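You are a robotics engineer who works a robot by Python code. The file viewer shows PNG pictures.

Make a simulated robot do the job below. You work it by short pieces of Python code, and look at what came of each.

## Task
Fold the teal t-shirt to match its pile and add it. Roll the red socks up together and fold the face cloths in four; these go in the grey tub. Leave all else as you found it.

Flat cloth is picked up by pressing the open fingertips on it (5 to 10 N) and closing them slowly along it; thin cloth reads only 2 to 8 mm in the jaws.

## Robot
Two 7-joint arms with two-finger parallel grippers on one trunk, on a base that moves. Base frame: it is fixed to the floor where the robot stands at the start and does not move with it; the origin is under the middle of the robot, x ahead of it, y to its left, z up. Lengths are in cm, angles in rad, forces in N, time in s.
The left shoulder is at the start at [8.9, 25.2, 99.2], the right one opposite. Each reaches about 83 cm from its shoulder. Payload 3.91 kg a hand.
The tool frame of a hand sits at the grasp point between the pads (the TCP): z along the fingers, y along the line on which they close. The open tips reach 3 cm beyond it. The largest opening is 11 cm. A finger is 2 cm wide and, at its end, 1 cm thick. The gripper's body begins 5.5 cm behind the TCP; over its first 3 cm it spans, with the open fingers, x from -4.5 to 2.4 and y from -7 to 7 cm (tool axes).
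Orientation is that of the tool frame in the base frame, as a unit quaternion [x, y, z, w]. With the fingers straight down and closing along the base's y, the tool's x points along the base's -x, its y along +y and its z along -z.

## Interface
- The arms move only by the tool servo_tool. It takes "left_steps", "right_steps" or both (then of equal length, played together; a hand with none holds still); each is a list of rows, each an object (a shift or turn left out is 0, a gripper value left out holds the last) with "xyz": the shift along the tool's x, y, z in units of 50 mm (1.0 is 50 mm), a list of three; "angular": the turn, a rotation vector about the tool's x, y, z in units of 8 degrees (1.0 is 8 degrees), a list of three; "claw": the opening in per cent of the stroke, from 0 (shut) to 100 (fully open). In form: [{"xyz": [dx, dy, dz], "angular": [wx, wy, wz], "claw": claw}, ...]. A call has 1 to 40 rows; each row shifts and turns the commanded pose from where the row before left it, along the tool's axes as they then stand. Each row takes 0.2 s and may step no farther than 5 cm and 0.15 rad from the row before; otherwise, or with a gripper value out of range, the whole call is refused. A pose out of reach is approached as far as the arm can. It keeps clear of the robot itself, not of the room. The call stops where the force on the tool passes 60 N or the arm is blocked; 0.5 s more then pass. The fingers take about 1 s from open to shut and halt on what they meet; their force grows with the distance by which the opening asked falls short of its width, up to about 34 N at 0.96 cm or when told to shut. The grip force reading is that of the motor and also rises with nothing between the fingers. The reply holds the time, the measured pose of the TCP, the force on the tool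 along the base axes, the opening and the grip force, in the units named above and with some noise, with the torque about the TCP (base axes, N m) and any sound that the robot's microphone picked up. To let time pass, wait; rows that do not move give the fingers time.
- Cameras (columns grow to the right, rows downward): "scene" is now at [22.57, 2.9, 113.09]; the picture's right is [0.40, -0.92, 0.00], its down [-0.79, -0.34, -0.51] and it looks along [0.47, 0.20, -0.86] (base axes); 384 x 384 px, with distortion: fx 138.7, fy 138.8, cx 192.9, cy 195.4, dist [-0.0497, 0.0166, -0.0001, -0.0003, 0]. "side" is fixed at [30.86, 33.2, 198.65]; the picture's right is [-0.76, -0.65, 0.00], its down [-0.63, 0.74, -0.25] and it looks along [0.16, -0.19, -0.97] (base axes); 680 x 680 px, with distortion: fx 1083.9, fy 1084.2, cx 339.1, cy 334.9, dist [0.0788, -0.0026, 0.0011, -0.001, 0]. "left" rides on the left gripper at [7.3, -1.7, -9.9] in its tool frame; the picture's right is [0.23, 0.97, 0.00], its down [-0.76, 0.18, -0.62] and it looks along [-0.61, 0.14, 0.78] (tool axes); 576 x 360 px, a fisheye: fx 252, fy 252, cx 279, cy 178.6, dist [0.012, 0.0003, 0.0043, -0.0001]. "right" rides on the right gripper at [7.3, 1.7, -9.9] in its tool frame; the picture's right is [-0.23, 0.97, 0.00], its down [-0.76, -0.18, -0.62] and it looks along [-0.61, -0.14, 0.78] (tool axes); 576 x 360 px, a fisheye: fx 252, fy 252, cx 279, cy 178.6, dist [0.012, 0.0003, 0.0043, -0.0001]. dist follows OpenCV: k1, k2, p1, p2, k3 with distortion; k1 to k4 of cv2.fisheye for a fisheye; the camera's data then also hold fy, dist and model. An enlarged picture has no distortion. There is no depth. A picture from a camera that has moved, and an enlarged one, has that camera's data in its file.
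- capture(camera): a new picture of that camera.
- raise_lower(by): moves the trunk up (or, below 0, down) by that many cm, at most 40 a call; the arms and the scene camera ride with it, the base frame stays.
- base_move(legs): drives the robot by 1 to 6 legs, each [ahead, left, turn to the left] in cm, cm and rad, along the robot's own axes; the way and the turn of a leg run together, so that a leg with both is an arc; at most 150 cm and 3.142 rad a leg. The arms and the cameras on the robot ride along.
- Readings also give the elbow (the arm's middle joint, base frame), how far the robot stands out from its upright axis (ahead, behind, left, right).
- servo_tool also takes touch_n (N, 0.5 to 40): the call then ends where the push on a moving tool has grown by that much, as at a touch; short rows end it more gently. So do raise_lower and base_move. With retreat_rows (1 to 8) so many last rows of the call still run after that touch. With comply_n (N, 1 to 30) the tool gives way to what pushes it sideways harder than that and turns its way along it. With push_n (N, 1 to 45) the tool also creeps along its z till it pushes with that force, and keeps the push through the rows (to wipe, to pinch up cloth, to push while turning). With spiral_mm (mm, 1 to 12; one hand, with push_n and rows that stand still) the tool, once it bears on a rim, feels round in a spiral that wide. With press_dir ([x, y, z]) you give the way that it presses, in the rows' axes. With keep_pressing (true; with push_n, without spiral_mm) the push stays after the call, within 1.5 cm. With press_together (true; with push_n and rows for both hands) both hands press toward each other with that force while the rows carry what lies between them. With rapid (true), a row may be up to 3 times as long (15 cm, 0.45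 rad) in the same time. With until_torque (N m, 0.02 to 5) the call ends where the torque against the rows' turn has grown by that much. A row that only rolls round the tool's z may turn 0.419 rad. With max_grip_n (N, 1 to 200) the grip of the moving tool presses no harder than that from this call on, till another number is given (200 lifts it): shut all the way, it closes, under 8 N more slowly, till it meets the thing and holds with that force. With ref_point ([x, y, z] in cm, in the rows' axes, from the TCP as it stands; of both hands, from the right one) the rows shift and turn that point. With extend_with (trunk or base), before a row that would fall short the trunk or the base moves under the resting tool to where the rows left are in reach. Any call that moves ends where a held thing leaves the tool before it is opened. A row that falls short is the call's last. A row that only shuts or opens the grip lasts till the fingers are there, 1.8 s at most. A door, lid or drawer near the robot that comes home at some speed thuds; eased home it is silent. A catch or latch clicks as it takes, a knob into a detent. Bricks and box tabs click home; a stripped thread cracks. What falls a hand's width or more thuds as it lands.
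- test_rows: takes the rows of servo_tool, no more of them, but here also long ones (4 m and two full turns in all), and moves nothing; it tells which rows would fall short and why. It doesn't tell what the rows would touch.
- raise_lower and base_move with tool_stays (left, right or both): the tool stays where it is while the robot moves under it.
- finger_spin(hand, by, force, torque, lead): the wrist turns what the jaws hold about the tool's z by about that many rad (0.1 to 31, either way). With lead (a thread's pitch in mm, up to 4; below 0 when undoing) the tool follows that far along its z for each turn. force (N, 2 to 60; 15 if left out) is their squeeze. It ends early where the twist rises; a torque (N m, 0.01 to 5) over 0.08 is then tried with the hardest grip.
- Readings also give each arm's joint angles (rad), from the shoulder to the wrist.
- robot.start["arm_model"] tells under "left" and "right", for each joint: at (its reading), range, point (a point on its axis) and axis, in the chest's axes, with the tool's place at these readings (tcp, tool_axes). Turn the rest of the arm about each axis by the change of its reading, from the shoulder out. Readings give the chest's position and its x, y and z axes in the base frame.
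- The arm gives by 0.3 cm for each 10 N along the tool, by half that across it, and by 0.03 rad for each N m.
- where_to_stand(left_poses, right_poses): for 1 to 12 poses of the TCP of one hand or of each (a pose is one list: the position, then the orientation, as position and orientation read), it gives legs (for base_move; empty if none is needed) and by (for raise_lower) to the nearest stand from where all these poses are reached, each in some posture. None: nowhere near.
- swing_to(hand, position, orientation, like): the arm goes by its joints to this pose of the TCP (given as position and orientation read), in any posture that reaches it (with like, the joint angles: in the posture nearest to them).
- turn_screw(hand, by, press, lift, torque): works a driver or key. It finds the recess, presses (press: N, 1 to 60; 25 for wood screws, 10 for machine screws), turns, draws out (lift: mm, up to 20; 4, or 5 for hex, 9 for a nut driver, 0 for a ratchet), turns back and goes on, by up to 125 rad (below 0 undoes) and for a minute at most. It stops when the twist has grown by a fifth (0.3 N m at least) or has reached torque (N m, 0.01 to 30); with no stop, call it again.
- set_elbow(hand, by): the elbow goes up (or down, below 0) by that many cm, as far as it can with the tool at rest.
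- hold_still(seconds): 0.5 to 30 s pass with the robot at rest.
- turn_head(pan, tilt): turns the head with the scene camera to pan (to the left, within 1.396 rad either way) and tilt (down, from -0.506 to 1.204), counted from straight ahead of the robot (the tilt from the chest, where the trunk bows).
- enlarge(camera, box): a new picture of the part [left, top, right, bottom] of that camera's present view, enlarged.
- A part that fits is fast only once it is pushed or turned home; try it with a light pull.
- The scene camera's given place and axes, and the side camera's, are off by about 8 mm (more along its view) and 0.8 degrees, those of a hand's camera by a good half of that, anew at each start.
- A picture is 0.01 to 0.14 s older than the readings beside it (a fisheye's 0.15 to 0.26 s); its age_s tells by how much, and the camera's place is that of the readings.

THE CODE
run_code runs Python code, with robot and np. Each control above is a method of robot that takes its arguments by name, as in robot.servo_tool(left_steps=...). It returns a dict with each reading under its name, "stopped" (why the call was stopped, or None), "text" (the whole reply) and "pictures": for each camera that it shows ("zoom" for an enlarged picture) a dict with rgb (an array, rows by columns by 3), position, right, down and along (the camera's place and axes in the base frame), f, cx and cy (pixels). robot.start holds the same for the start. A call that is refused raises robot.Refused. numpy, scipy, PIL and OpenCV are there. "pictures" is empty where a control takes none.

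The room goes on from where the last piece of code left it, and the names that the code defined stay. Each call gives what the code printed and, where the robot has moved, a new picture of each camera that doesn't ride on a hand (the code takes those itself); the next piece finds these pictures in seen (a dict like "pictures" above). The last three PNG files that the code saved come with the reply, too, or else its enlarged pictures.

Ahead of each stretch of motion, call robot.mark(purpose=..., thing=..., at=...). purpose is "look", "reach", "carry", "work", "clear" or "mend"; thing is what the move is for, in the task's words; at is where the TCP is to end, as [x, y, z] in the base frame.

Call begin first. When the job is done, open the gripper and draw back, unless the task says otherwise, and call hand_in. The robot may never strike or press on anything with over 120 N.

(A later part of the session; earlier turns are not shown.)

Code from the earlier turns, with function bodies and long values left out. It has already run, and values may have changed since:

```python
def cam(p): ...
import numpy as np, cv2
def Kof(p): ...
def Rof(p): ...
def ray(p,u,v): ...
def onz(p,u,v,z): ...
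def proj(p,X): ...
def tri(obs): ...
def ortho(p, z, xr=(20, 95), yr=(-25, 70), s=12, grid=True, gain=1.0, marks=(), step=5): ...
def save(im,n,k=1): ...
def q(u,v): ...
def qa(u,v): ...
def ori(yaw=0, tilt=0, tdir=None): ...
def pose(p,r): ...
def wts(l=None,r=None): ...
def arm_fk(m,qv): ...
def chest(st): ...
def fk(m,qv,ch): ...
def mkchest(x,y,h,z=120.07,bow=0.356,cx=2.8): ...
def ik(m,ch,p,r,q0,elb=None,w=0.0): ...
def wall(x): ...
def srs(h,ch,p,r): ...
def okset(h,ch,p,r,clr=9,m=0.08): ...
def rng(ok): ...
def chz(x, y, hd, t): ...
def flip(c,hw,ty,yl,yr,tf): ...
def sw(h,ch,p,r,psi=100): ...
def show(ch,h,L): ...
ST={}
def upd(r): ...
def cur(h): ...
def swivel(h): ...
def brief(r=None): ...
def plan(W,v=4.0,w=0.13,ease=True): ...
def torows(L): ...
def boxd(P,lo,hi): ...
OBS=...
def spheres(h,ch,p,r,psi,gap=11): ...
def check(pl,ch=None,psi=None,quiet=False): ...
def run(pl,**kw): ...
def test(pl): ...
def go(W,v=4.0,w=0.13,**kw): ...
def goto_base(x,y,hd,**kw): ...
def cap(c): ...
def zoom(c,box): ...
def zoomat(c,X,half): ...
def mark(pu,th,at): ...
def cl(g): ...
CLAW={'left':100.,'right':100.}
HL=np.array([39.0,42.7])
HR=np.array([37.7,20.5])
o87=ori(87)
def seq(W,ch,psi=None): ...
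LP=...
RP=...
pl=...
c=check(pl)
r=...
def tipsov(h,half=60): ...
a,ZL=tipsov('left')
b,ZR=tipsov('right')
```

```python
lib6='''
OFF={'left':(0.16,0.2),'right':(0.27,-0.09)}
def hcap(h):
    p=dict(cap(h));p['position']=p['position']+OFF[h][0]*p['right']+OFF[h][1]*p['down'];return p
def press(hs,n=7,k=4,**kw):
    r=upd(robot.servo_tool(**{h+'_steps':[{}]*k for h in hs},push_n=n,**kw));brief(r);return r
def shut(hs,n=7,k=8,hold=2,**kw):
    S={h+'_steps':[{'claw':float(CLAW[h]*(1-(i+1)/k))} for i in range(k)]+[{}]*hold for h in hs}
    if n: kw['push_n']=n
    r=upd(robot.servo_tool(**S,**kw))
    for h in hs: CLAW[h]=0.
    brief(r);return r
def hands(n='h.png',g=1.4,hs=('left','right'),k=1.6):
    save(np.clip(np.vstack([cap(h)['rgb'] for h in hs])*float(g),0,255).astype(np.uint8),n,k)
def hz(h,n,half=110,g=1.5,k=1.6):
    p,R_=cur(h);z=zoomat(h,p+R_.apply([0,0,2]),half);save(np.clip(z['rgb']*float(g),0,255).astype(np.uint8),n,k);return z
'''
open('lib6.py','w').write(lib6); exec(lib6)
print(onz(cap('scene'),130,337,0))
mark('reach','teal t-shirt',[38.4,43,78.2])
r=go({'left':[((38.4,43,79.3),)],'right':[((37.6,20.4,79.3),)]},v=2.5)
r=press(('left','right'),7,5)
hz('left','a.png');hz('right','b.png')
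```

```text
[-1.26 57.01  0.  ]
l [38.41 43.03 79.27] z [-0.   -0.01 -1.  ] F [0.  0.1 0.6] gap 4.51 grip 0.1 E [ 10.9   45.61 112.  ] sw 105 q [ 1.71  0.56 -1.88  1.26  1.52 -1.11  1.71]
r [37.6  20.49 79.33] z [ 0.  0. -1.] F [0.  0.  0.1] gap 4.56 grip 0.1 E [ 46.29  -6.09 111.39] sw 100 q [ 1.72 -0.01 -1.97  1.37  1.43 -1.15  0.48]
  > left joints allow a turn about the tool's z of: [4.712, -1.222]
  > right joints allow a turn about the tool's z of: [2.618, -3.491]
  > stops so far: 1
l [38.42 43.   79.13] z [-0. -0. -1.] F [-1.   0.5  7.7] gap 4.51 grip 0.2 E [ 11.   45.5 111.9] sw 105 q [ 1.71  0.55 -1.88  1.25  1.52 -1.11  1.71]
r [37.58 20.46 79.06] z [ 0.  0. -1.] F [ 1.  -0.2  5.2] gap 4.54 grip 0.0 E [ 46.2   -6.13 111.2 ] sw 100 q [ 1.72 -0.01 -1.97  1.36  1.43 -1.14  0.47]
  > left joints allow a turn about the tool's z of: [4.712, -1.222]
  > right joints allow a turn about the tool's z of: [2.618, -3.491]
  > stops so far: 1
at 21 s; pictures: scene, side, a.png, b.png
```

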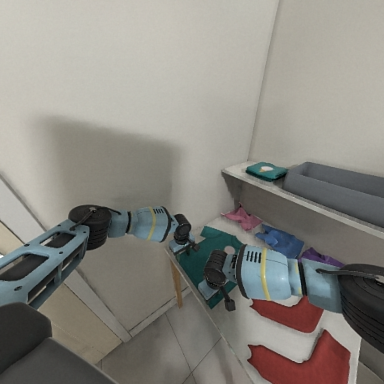

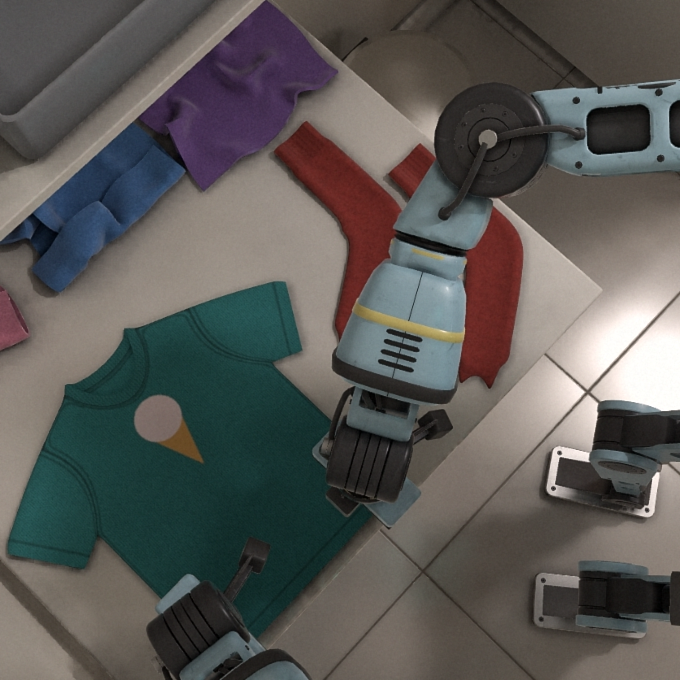

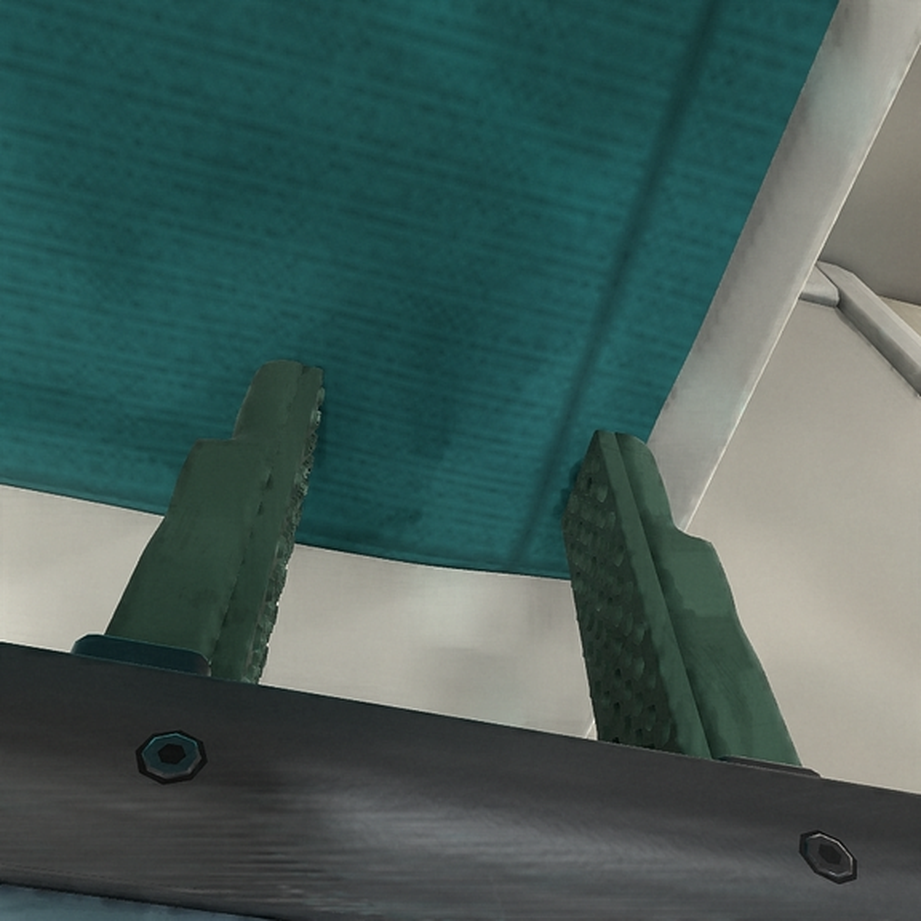

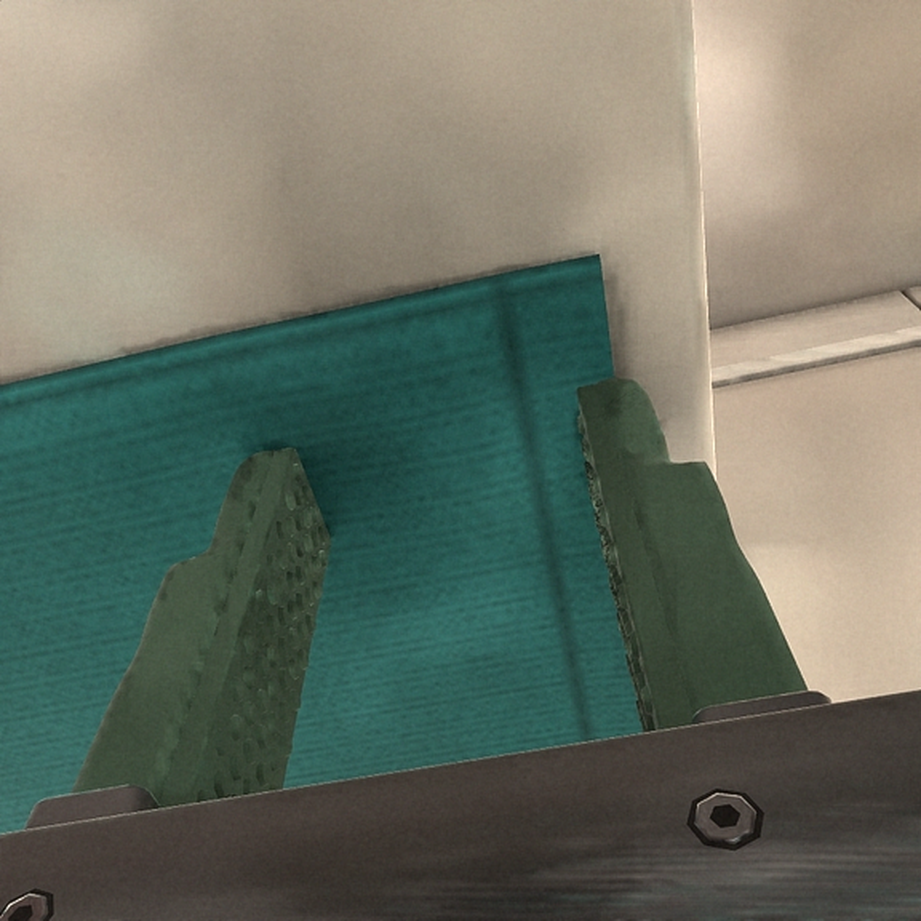

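```python
OBS['table']=([31.8,-13.5,70],[96,57,76])
mark('work','teal t-shirt',[38.4,43,79.1])
r=shut(('left','right'),7,8)
hz('left','a.png');hz('right','b.png')
```

```text
l [38.45 42.99 79.14] z [-0. -0. -1.] F [-1.3 -0.3  7.6] gap 0.38 grip 33.9 E [ 10.99  45.48 111.72] sw 105 q [ 1.7   0.55 -1.87  1.25  1.51 -1.12  1.71]
r [37.55 20.51 79.04] z [ 0.  0. -1.] F [ 0.8 -0.7  6.7] gap 0.73 grip 4.7 E [ 46.1   -5.99 111.11] sw 100 q [ 1.72 -0.01 -1.97  1.36  1.42 -1.15  0.47]
  > left joints allow a turn about the tool's z of: [4.712, -1.222]
  > right joints allow a turn about the tool's z of: [2.618, -3.491]
  > stops so far: 1
at 34 s; pictures: scene, side, a.png, b.png
```

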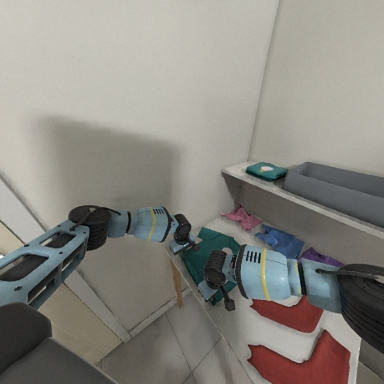

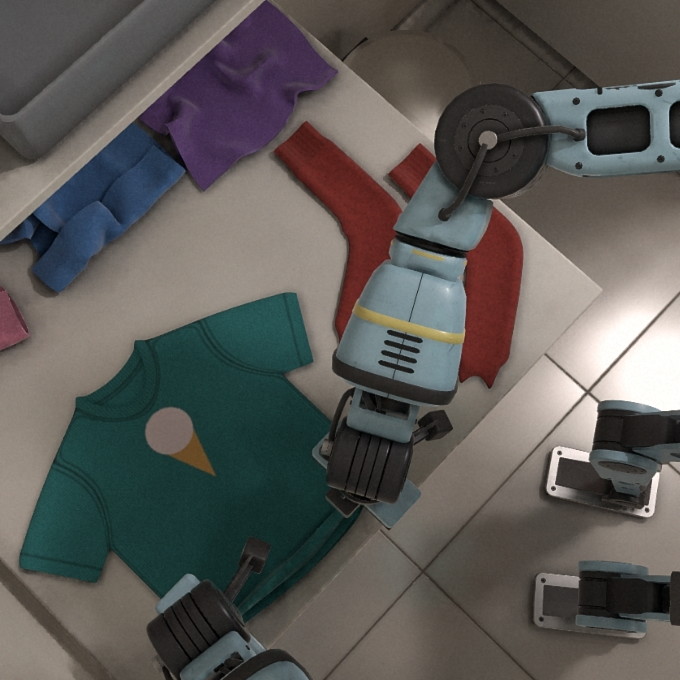

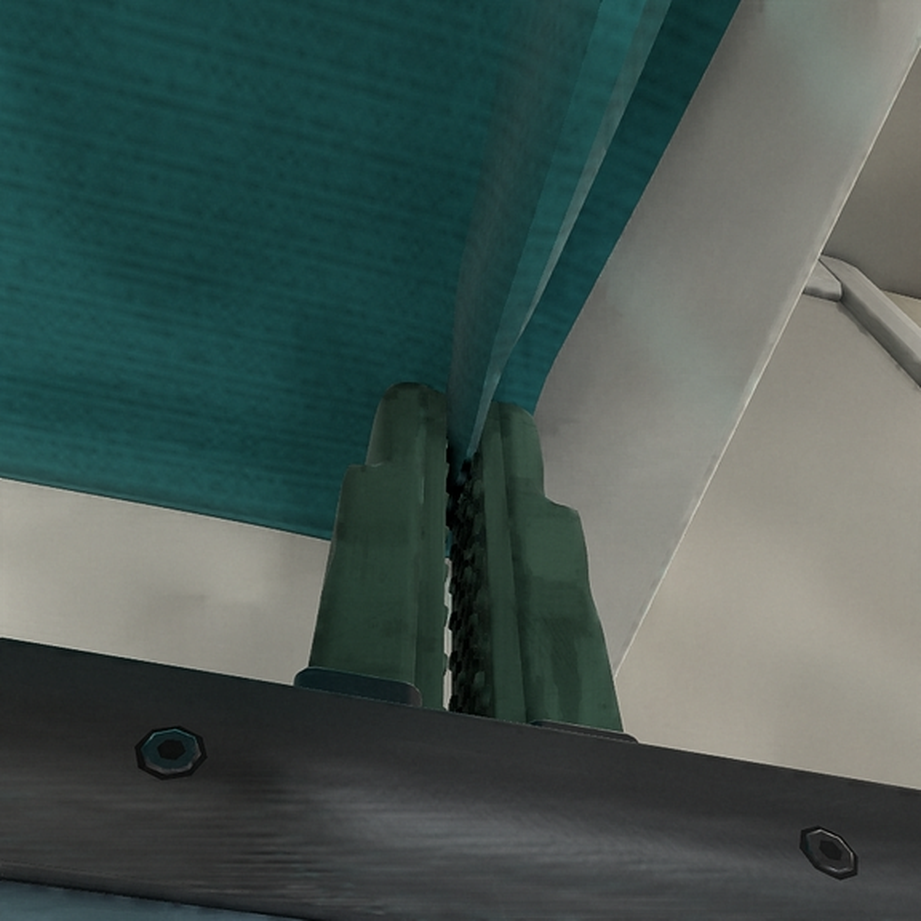

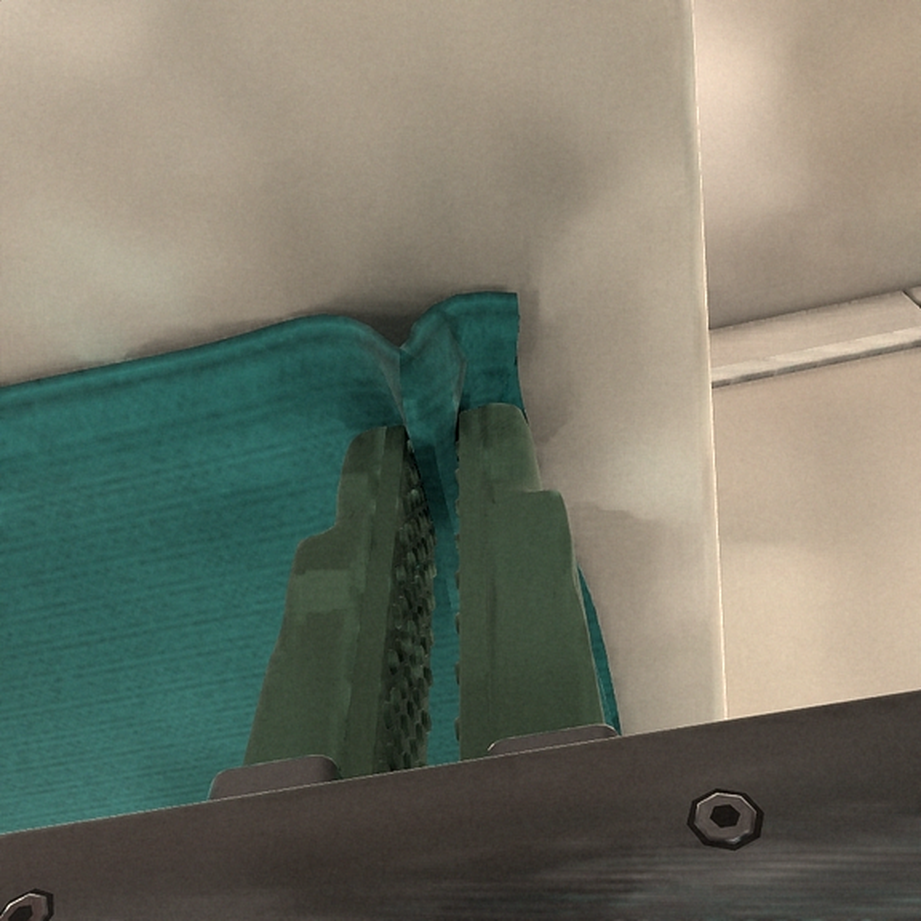

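```python
r=upd(robot.servo_tool(right_steps=[{'claw':0}]));brief(r)
```

```text
l [38.45 42.99 79.14] z [-0. -0. -1.] F [-1.2 -0.2  7.6] gap 0.38 grip 33.9 E [ 10.99  45.48 111.72] sw 105 q [ 1.7   0.55 -1.87  1.25  1.51 -1.12  1.71]
r [37.55 20.51 79.04] z [ 0.  0. -1.] F [ 0.5 -0.6  6.7] gap 0.73 grip 4.4 E [ 46.1   -5.99 111.11] sw 100 q [ 1.72 -0.01 -1.97  1.36  1.42 -1.15  0.47]
  > right joints allow a turn about the tool's z of: [2.618, -3.491]
  > stops so far: 1
at 34 s; pictures: scene, side
```

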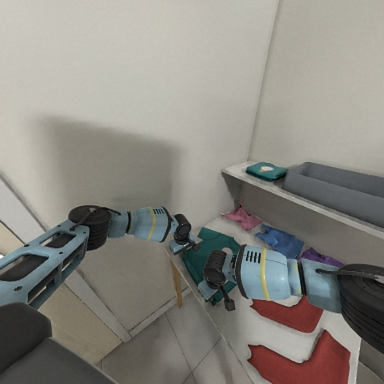

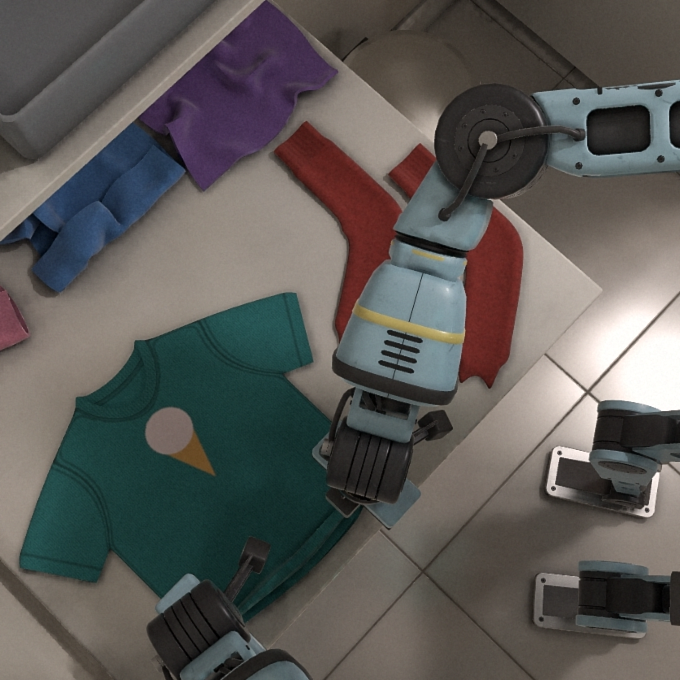

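```python
r=upd(robot.servo_tool(right_steps=[{'claw':11},{'claw':0},{},{}]));brief(r);print(r['time'])
hz('right','b.png')
```

```text
l [38.45 42.99 79.14] z [-0. -0. -1.] F [-1.6 -0.4  7.8] gap 0.38 grip 34.3 E [ 10.99  45.48 111.72] sw 105 q [ 1.7   0.55 -1.87  1.25  1.51 -1.12  1.71]
r [37.54 20.55 79.08] z [ 0.01  0.   -1.  ] F [-0.2 -0.3  1.8] gap 0.38 grip 7.2 E [ 46.1   -5.99 111.11] sw 100 q [ 1.72 -0.01 -1.97  1.36  1.42 -1.15  0.47]
  > right joints allow a turn about the tool's z of: [2.618, -3.491]
  > stops so far: 1
41.2
at 41 s; pictures: scene, side, b.png
```

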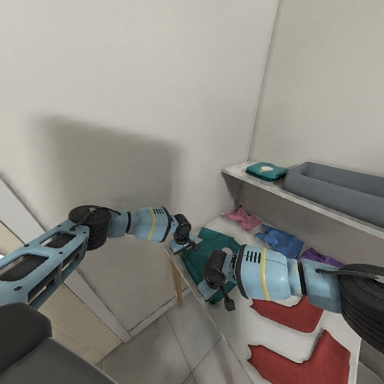

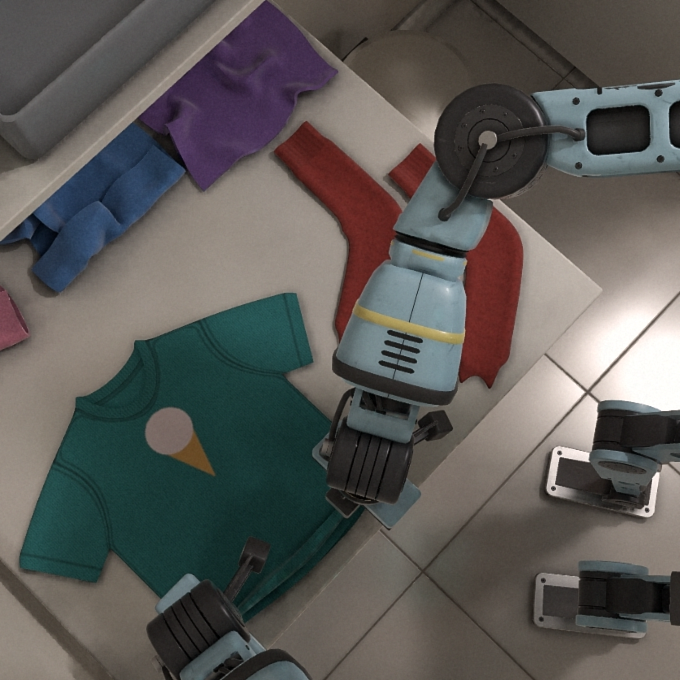

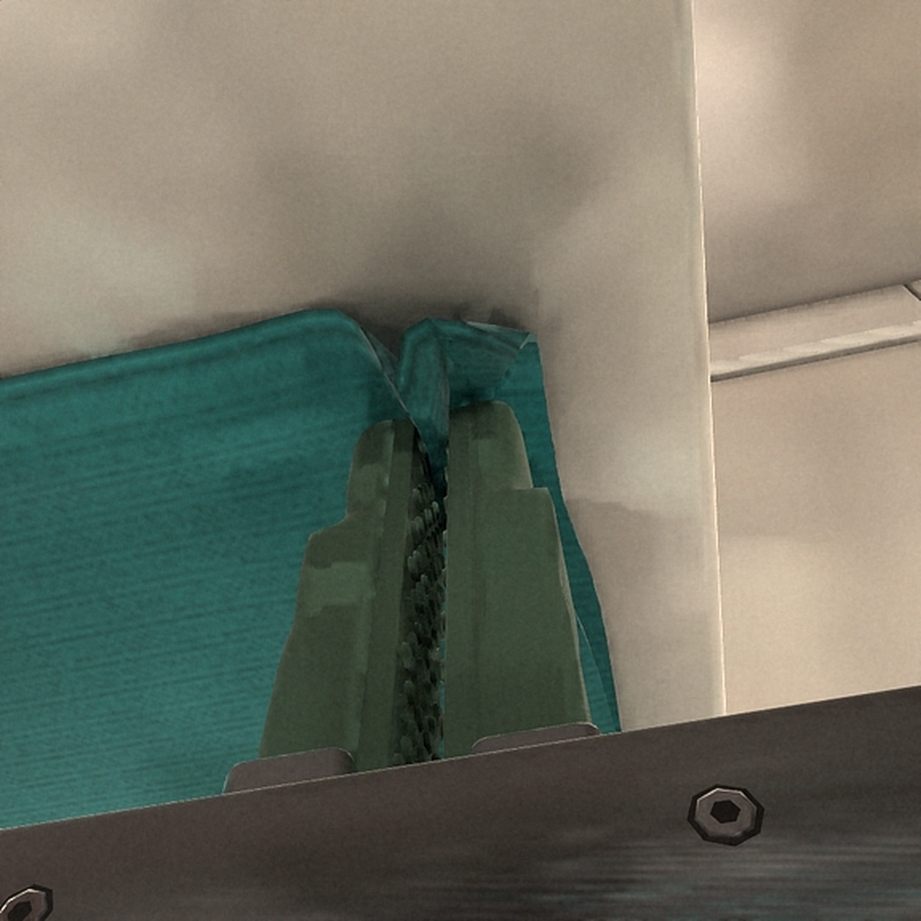

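```python
mark('work','teal t-shirt',[38.4,40.5,89])
r=go({'left':[((38.4,42.5,82),),((38.4,40.5,89),)],'right':[((37.4,20,82),),((37.2,18,89),)]},v=2.5)
hz('left','a.png',170);hz('right','b.png',170)
save(zoomat('scene',[42,30,82],50)['rgb'],'c.png',2.4)
```

```text
l [38.26 40.55 88.66] z [-0.   -0.01 -1.  ] F [ 0.  -0.2 -0.2] gap 0.38 grip 33.4 E [  9.52  47.11 116.8 ] sw 100 q [ 1.87  0.63 -1.83  1.49  1.55 -1.27  1.84]
r [37.3  17.96 88.58] z [ 0. -0. -1.] F [0.1 0.4 0. ] gap 0.38 grip 7.3 E [ 49.11  -8.8  117.2 ] sw 100 q [ 1.89  0.11 -1.88  1.64  1.51 -1.26  0.57]
  > left joints allow a turn about the tool's z of: [4.712, -1.047]
  > right joints allow a turn about the tool's z of: [2.443, -3.491]
  > stops so far: 1
at 43 s; pictures: scene, side, a.png, b.png, c.png
```

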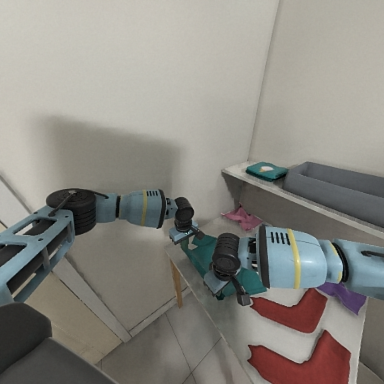

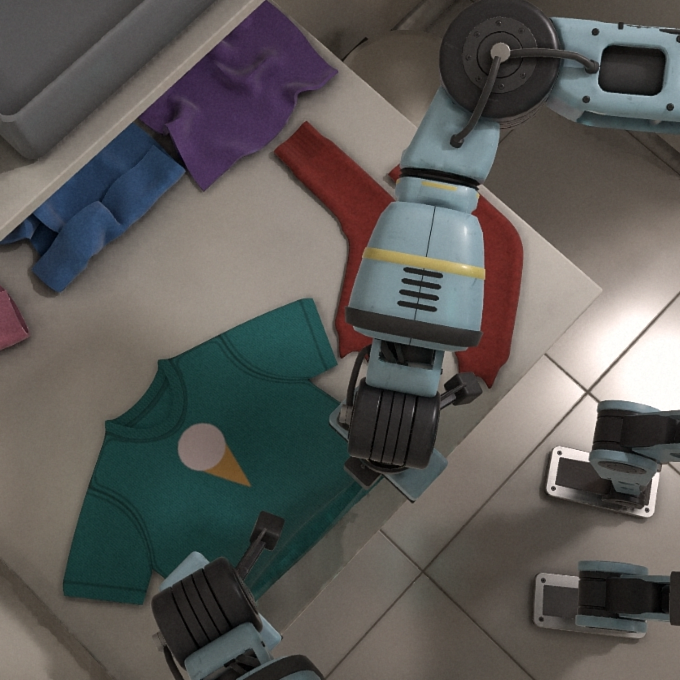

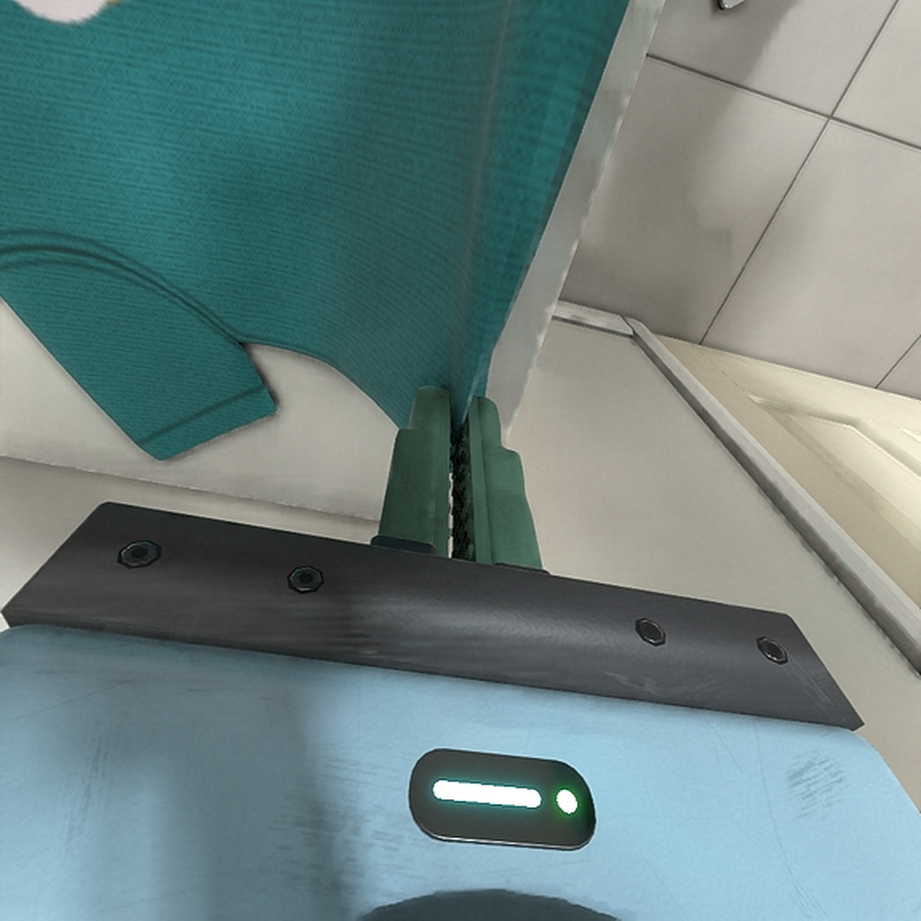

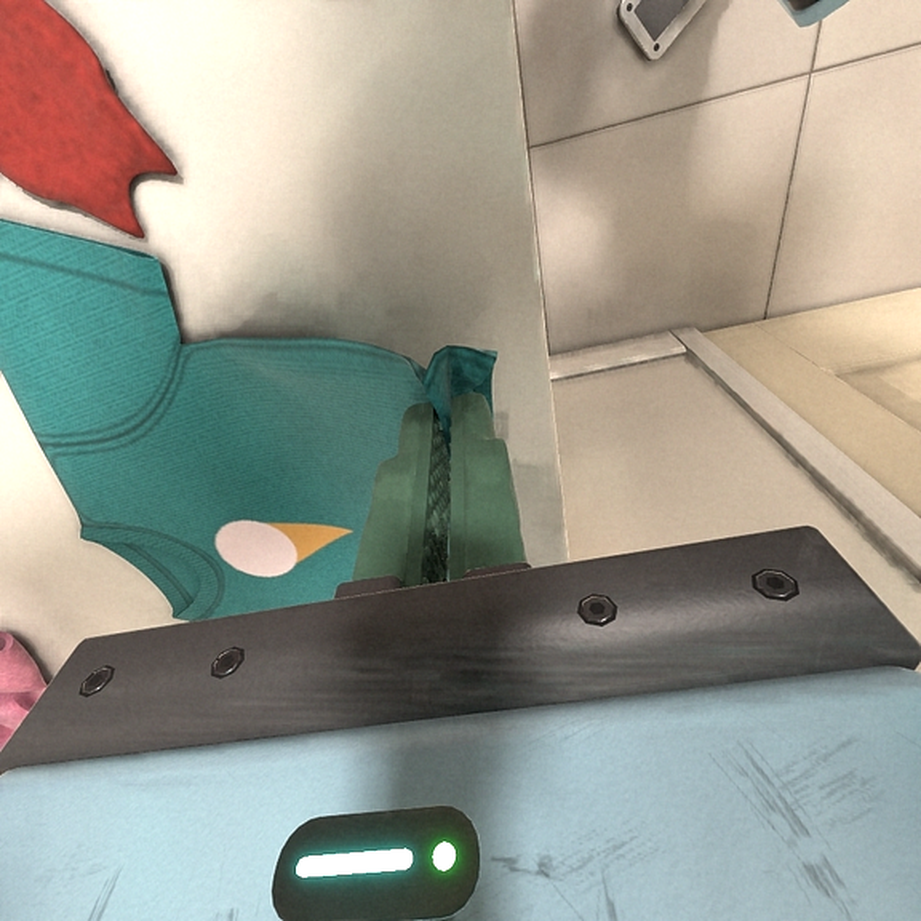

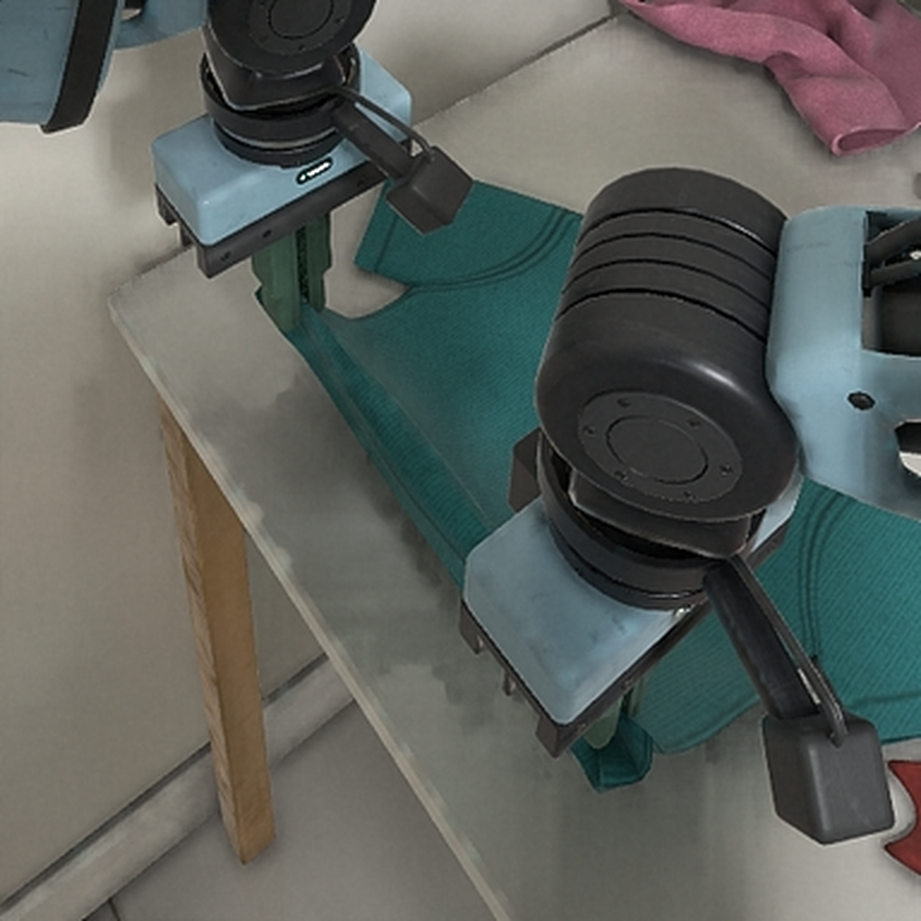

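```python
o85=ori(85)
def pair(x,y,z,yaw=85,hw=11.25):
    n=np.array([np.cos(np.radians(yaw)),np.sin(np.radians(yaw)),0])*hw;c=np.array([x,y,z]);return c+n,c-n
WP=[(43.5,30,97,87),(47,29.5,105,87),(44,29,111,86),(36,28,112,85),(31.5,27.8,111.5,85)]
pl=plan({'left':[(pair(*w)[0],ori(w[3])) for w in WP],'right':[(pair(*w)[1],ori(w[3])) for w in WP]},v=[3,3,2.5,2,1.2])
c=check(pl);test(pl)
if c['left'][0]['lwall'][0]>1.5 and not c['left'][1]:
    mark('work','teal t-shirt',pair(*WP[-1])[0]);r=run(pl)
    hz('left','a.png',170);hz('right','b.png',170)
    save(zoomat('scene',[33,28,92],70)['rgb'],'c.png',2.4)
```

```text
left rows 18 margin (np.float64(0.38), 9, array([ 2.19,  0.41, -1.73,  1.14,  1.81, -1.62,  1.67])) out of reach [] {'lwall': (2.9, 'elbow', 18)}
right rows 18 margin (np.float64(0.41), 13, array([ 2.23,  0.17, -1.56,  1.7 ,  1.88, -1.6 ,  0.6 ])) out of reach [] {}
arm-arm (np.float64(7.9), 'cam', 'wrist', 3)
every row is in reach
l [ 32.49  38.79 111.47] z [ 0.    0.01 -1.  ] F [ 0.1 -0.1  0. ] gap 0.38 grip 33.8 E [  3.5   48.79 126.89] sw 95 q [ 2.25  0.8  -1.66  1.77  1.81 -1.67  1.92]
r [ 30.53  16.55 111.56] z [-0. -0. -1.] F [ 0.1  0.6 -0.2] gap 0.38 grip 6.7 E [ 47.1   -9.51 130.91] sw 105 q [ 2.29  0.1  -1.57  1.79  1.93 -1.52  0.74]
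  > left joints allow a turn about the tool's z of: [4.887, -1.047]
  > right joints allow a turn about the tool's z of: [2.618, -3.84]
  > stops so far: 1
at 49 s; pictures: scene, side, a.png, b.png, c.png
```

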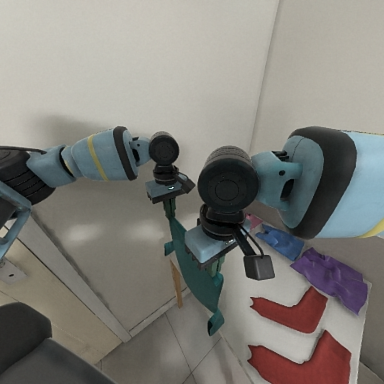

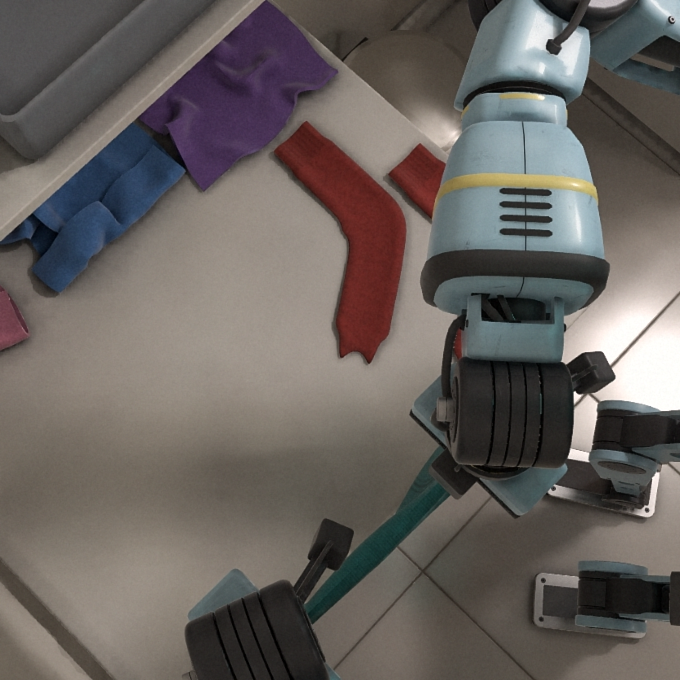

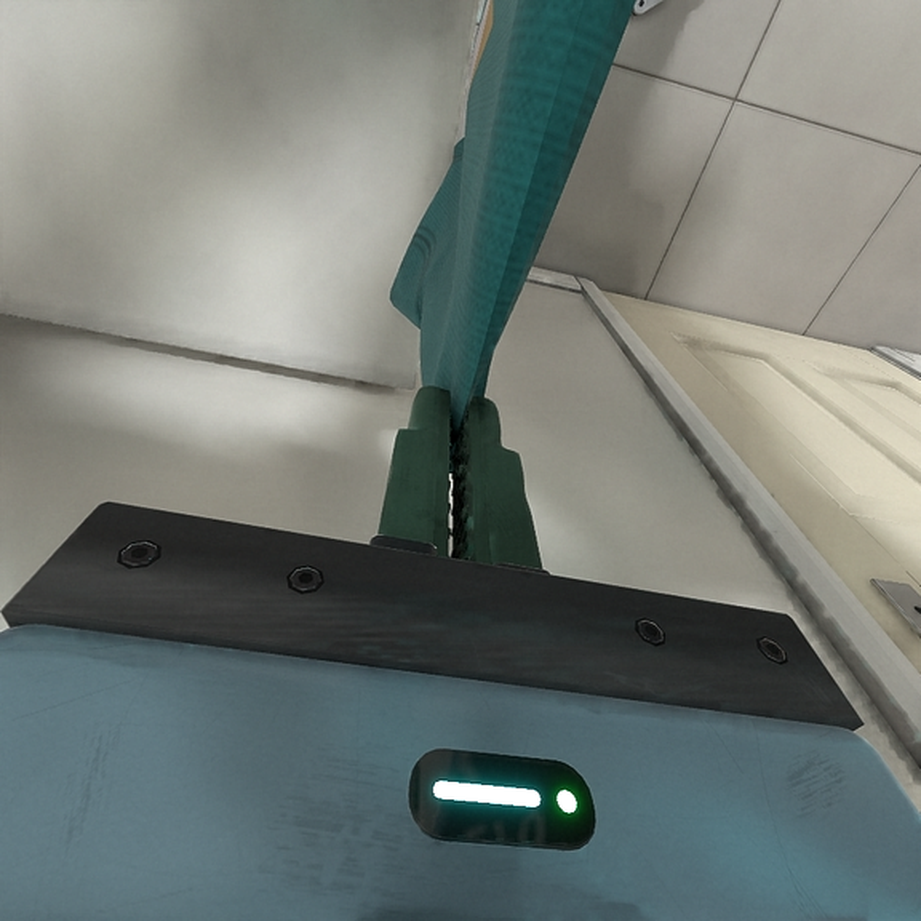

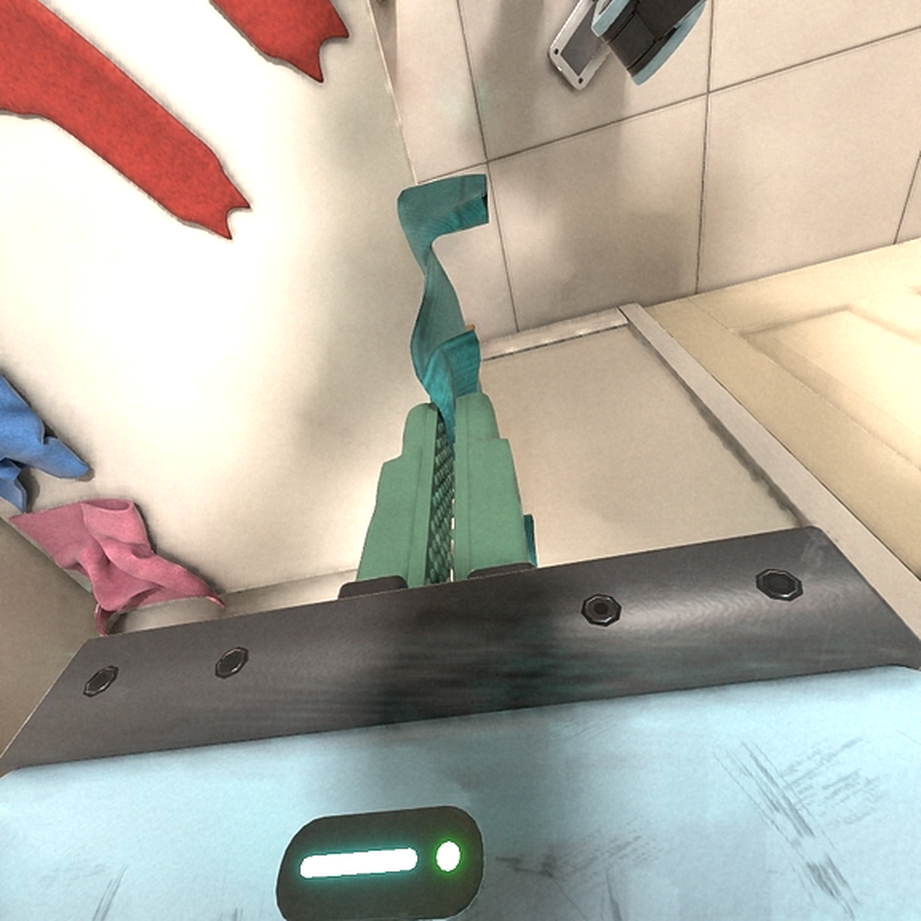

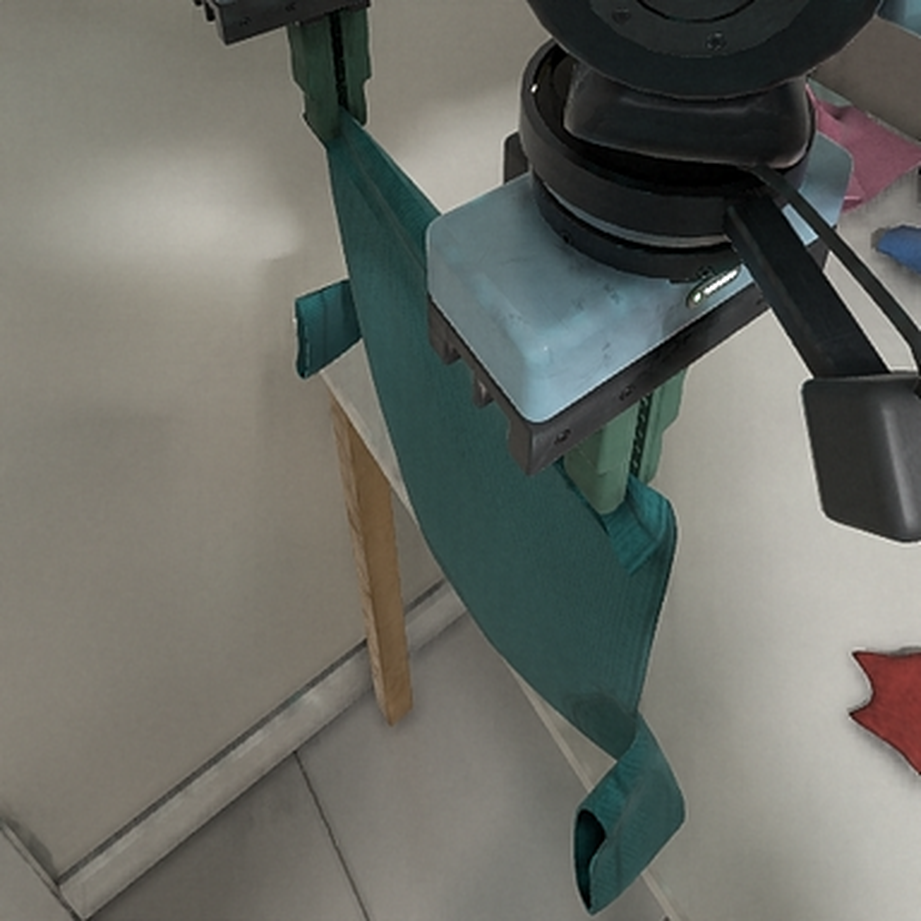

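```python
WP=[(32.2,27.8,107.5,85),(36,27.4,104.5,85),(43,26.8,98,85),(50,26.2,91.7,85)]
pl=plan({'left':[(pair(*w)[0],ori(w[3])) for w in WP],'right':[(pair(*w)[1],ori(w[3])) for w in WP]},v=[1.5,2,2.5,2.5])
c=check(pl);test(pl)
if c['left'][0]['lwall'][0]>1.5 and not c['left'][1]:
    mark('work','teal t-shirt',pair(*WP[-1])[0]);r=run(pl)
    hands('a.png')
    save(zoomat('scene',[40,28,80],60)['rgb'],'c.png',2.4)
```

```text
left rows 14 margin (np.float64(0.35), 0, array([ 2.27,  0.8 , -1.68,  1.77,  1.82, -1.65,  1.91])) out of reach [] {'lwall': (2.0, 'elbow', 3)}
right rows 14 margin (np.float64(0.49), 0, array([ 2.3 ,  0.1 , -1.58,  1.79,  1.93, -1.52,  0.74])) out of reach [] {}
arm-arm (np.float64(7.7), 'cam', 'body', 0)
every row is in reach
l [51.03 37.44 91.76] z [ 0.  0. -1.] F [-0.1 -0.1 -0.2] gap 0.38 grip 33.9 E [ 20.71  37.7  116.21] sw 100 q [ 1.85  0.19 -1.74  0.84  1.63 -1.39  1.59]
r [49.02 15.03 91.71] z [ 0.    0.01 -1.  ] F [-0.1  0.  -0.1] gap 0.38 grip 7.6 E [ 51.8  -14.61 119.3 ] sw 105 q [ 1.96  0.3  -1.87  1.53  1.61 -1.28  0.28]
  > left joints allow a turn about the tool's z of: [4.538, -1.396]
  > right joints allow a turn about the tool's z of: [2.967, -3.142]
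  > stops so far: 1
at 53 s; pictures: scene, side, a.png, c.png
```

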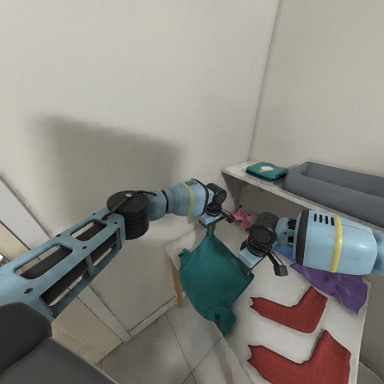

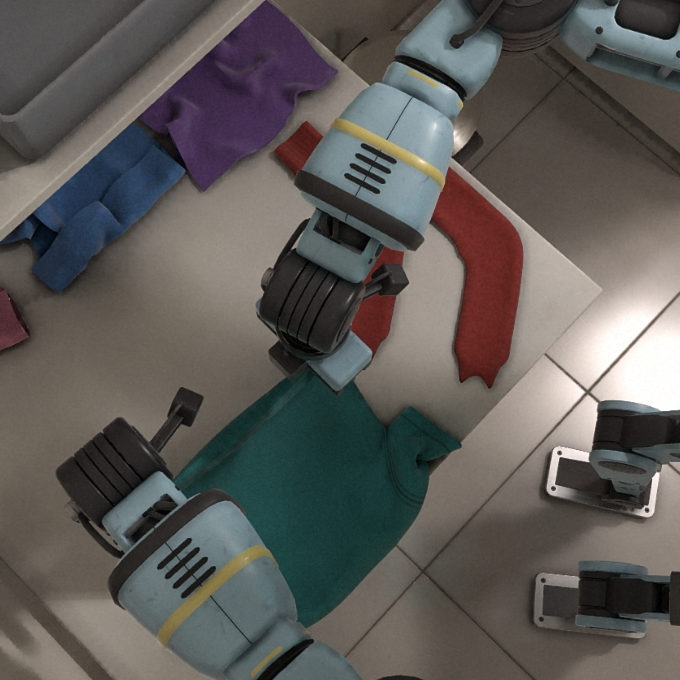

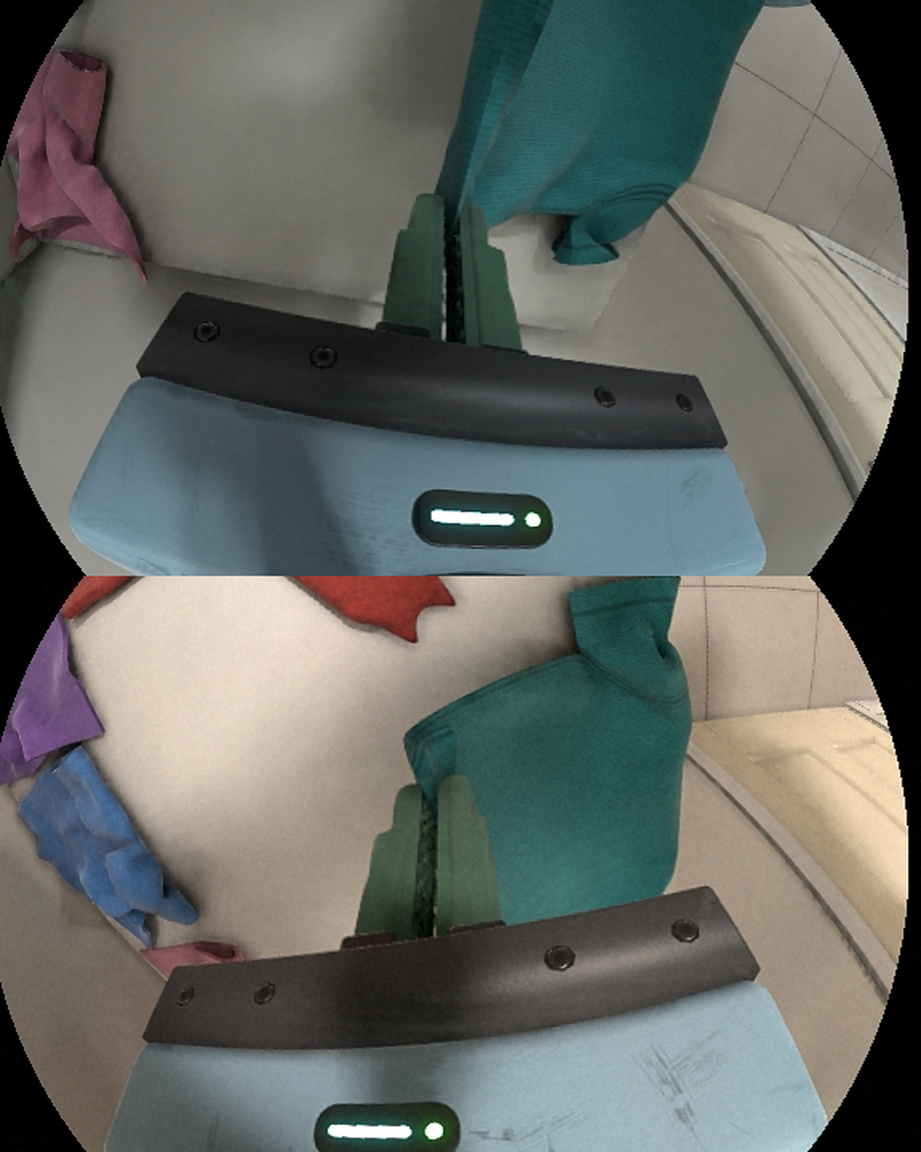

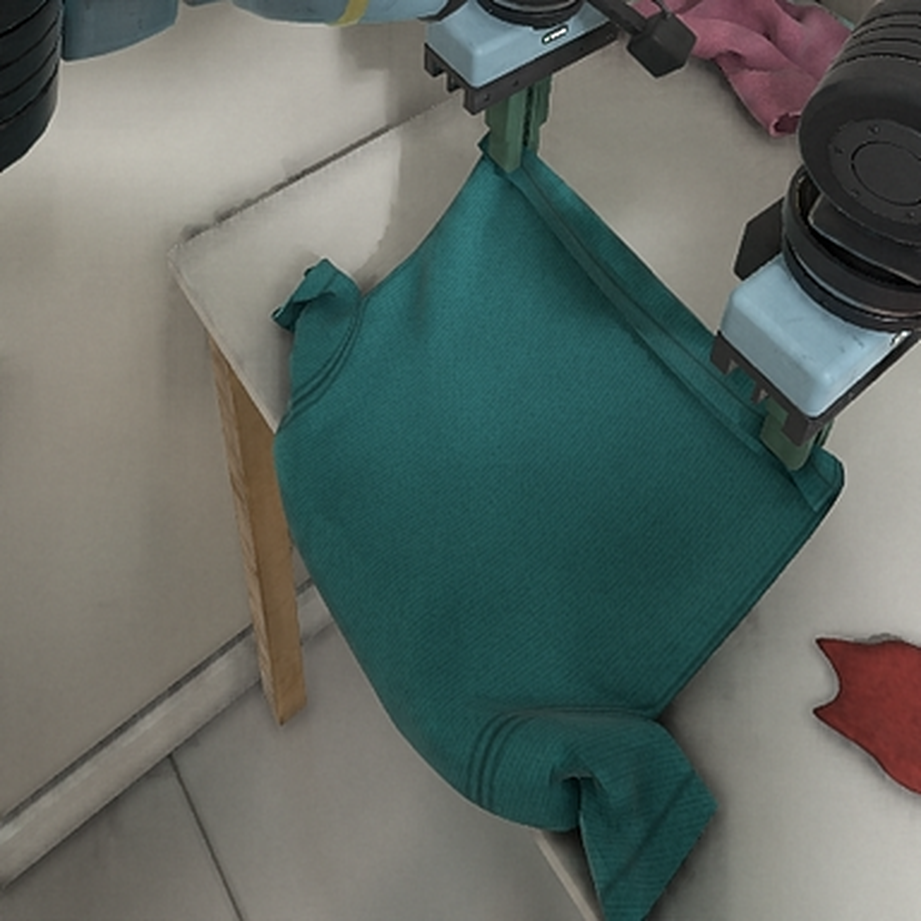

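```python
mark('work','teal t-shirt',cur('left')[0])
r=upd(robot.set_elbow(hand='left',by=-9));brief(r)
for s_ in ((5.5,-2,17,20),(7,1,18,20),(8,3,18,20)):
  for ps in (swivel('left'),100):
    WP=[(50,26.2,91.7,85),(57,26.8,85,86),(64,27,80,87)]
    print(s_,ps);seq({'left':[(pair(*w)[0],ori(w[3])) for w in WP],'right':[(pair(*w)[1],ori(w[3])) for w in WP]},chz(*s_),{'left':ps,'right':100})
```

```text
l [51.03 37.43 91.8 ] z [-0.  0. -1.] F [ 0.   0.1 -0.2] gap 0.38 grip 33.8 E [ 20.5   34.71 107.89] sw 45 q [ 1.52  0.1  -0.87  0.84  0.82 -1.73  1.47]
r [49.03 15.04 91.72] z [ 0.  0. -1.] F [ 0.1  0.1 -0.1] gap 0.38 grip 7.4 E [ 51.81 -14.6  119.21] sw 105 q [ 1.96  0.3  -1.86  1.53  1.61 -1.28  0.28]
  > stops so far: 1
(5.5, -2, 17, 20) 45.0
left rows 2 margin (np.float64(0.06), 0, array([ 1.21,  0.47, -0.66,  1.49,  0.85, -1.95,  1.77])) out of reach [2] {}
right rows 2 margin (np.float64(0.41), 1, array([ 1.78,  0.  , -1.85,  1.07,  1.57, -1.25, -0.11])) out of reach [2] {}
arm-arm (np.float64(7.9), 'cam', 'wrist', 0)
(5.5, -2, 17, 20) 100
left rows 2 margin (np.float64(0.68), 0, array([ 1.91,  0.68, -1.8 ,  1.49,  1.57, -1.33,  2.  ])) out of reach [2] {'lwall': (0.6, 'elbow', 0)}
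right rows 2 margin (np.float64(0.41), 1, array([ 1.78,  0.  , -1.85,  1.07,  1.57, -1.25, -0.11])) out of reach [2] {}
arm-arm (np.float64(7.9), 'cam', 'wrist', 0)
(7, 1, 18, 20) 45.0
left rows 2 margin (np.float64(0.03), 0, array([ 1.2 ,  0.44, -0.7 ,  1.58,  0.86, -1.97,  1.86])) out of reach [2] {'lwall': (4.2, 'elbow', 0)}
right rows 2 margin (np.float64(0.4), 2, array([ 1.68,  0.  , -1.86,  0.8 ,  1.59, -1.19, -0.38])) out of reach [] {}
arm-arm (np.float64(7.9), 'cam', 'wrist', 0)
(7, 1, 18, 20) 100
left rows 2 margin (np.float64(0.68), 0, array([ 1.91,  0.65, -1.81,  1.58,  1.56, -1.32,  2.1 ])) out of reach [2] {'lwall': (-2.2, 'elbow', 0)}
right rows 2 margin (np.float64(0.4), 2, array([ 1.68,  0.  , -1.86,  0.8 ,  1.59, -1.19, -0.38])) out of reach [] {}
arm-arm (np.float64(7.9), 'cam', 'wrist', 0)
(8, 3, 18, 20) 45.0
left rows 2 margin (np.float64(0.01), 0, array([ 1.18,  0.43, -0.71,  1.64,  0.87, -1.99,  1.92])) out of reach [2] {'lwall': (2.5, 'elbow', 0)}
right rows 2 margin (np.float64(0.5), 2, array([ 1.69,  0.1 , -1.86,  0.97,  1.54, -1.18, -0.29])) out of reach [] {}
arm-arm (np.float64(7.9), 'cam', 'wrist', 0)
(8, 3, 18, 20) 100
left rows 2 margin (np.float64(0.69), 0, array([ 1.92,  0.65, -1.82,  1.64,  1.54, -1.32,  2.17])) out of reach [2] {'lwall': (-4.1, 'elbow', 0)}
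right rows 2 margin (np.float64(0.5), 2, array([ 1.69,  0.1 , -1.86,  0.97,  1.54, -1.18, -0.29])) out of reach [] {}
arm-arm (np.float64(7.9), 'cam', 'wrist', 0)
at 55 s; pictures: scene, side
```

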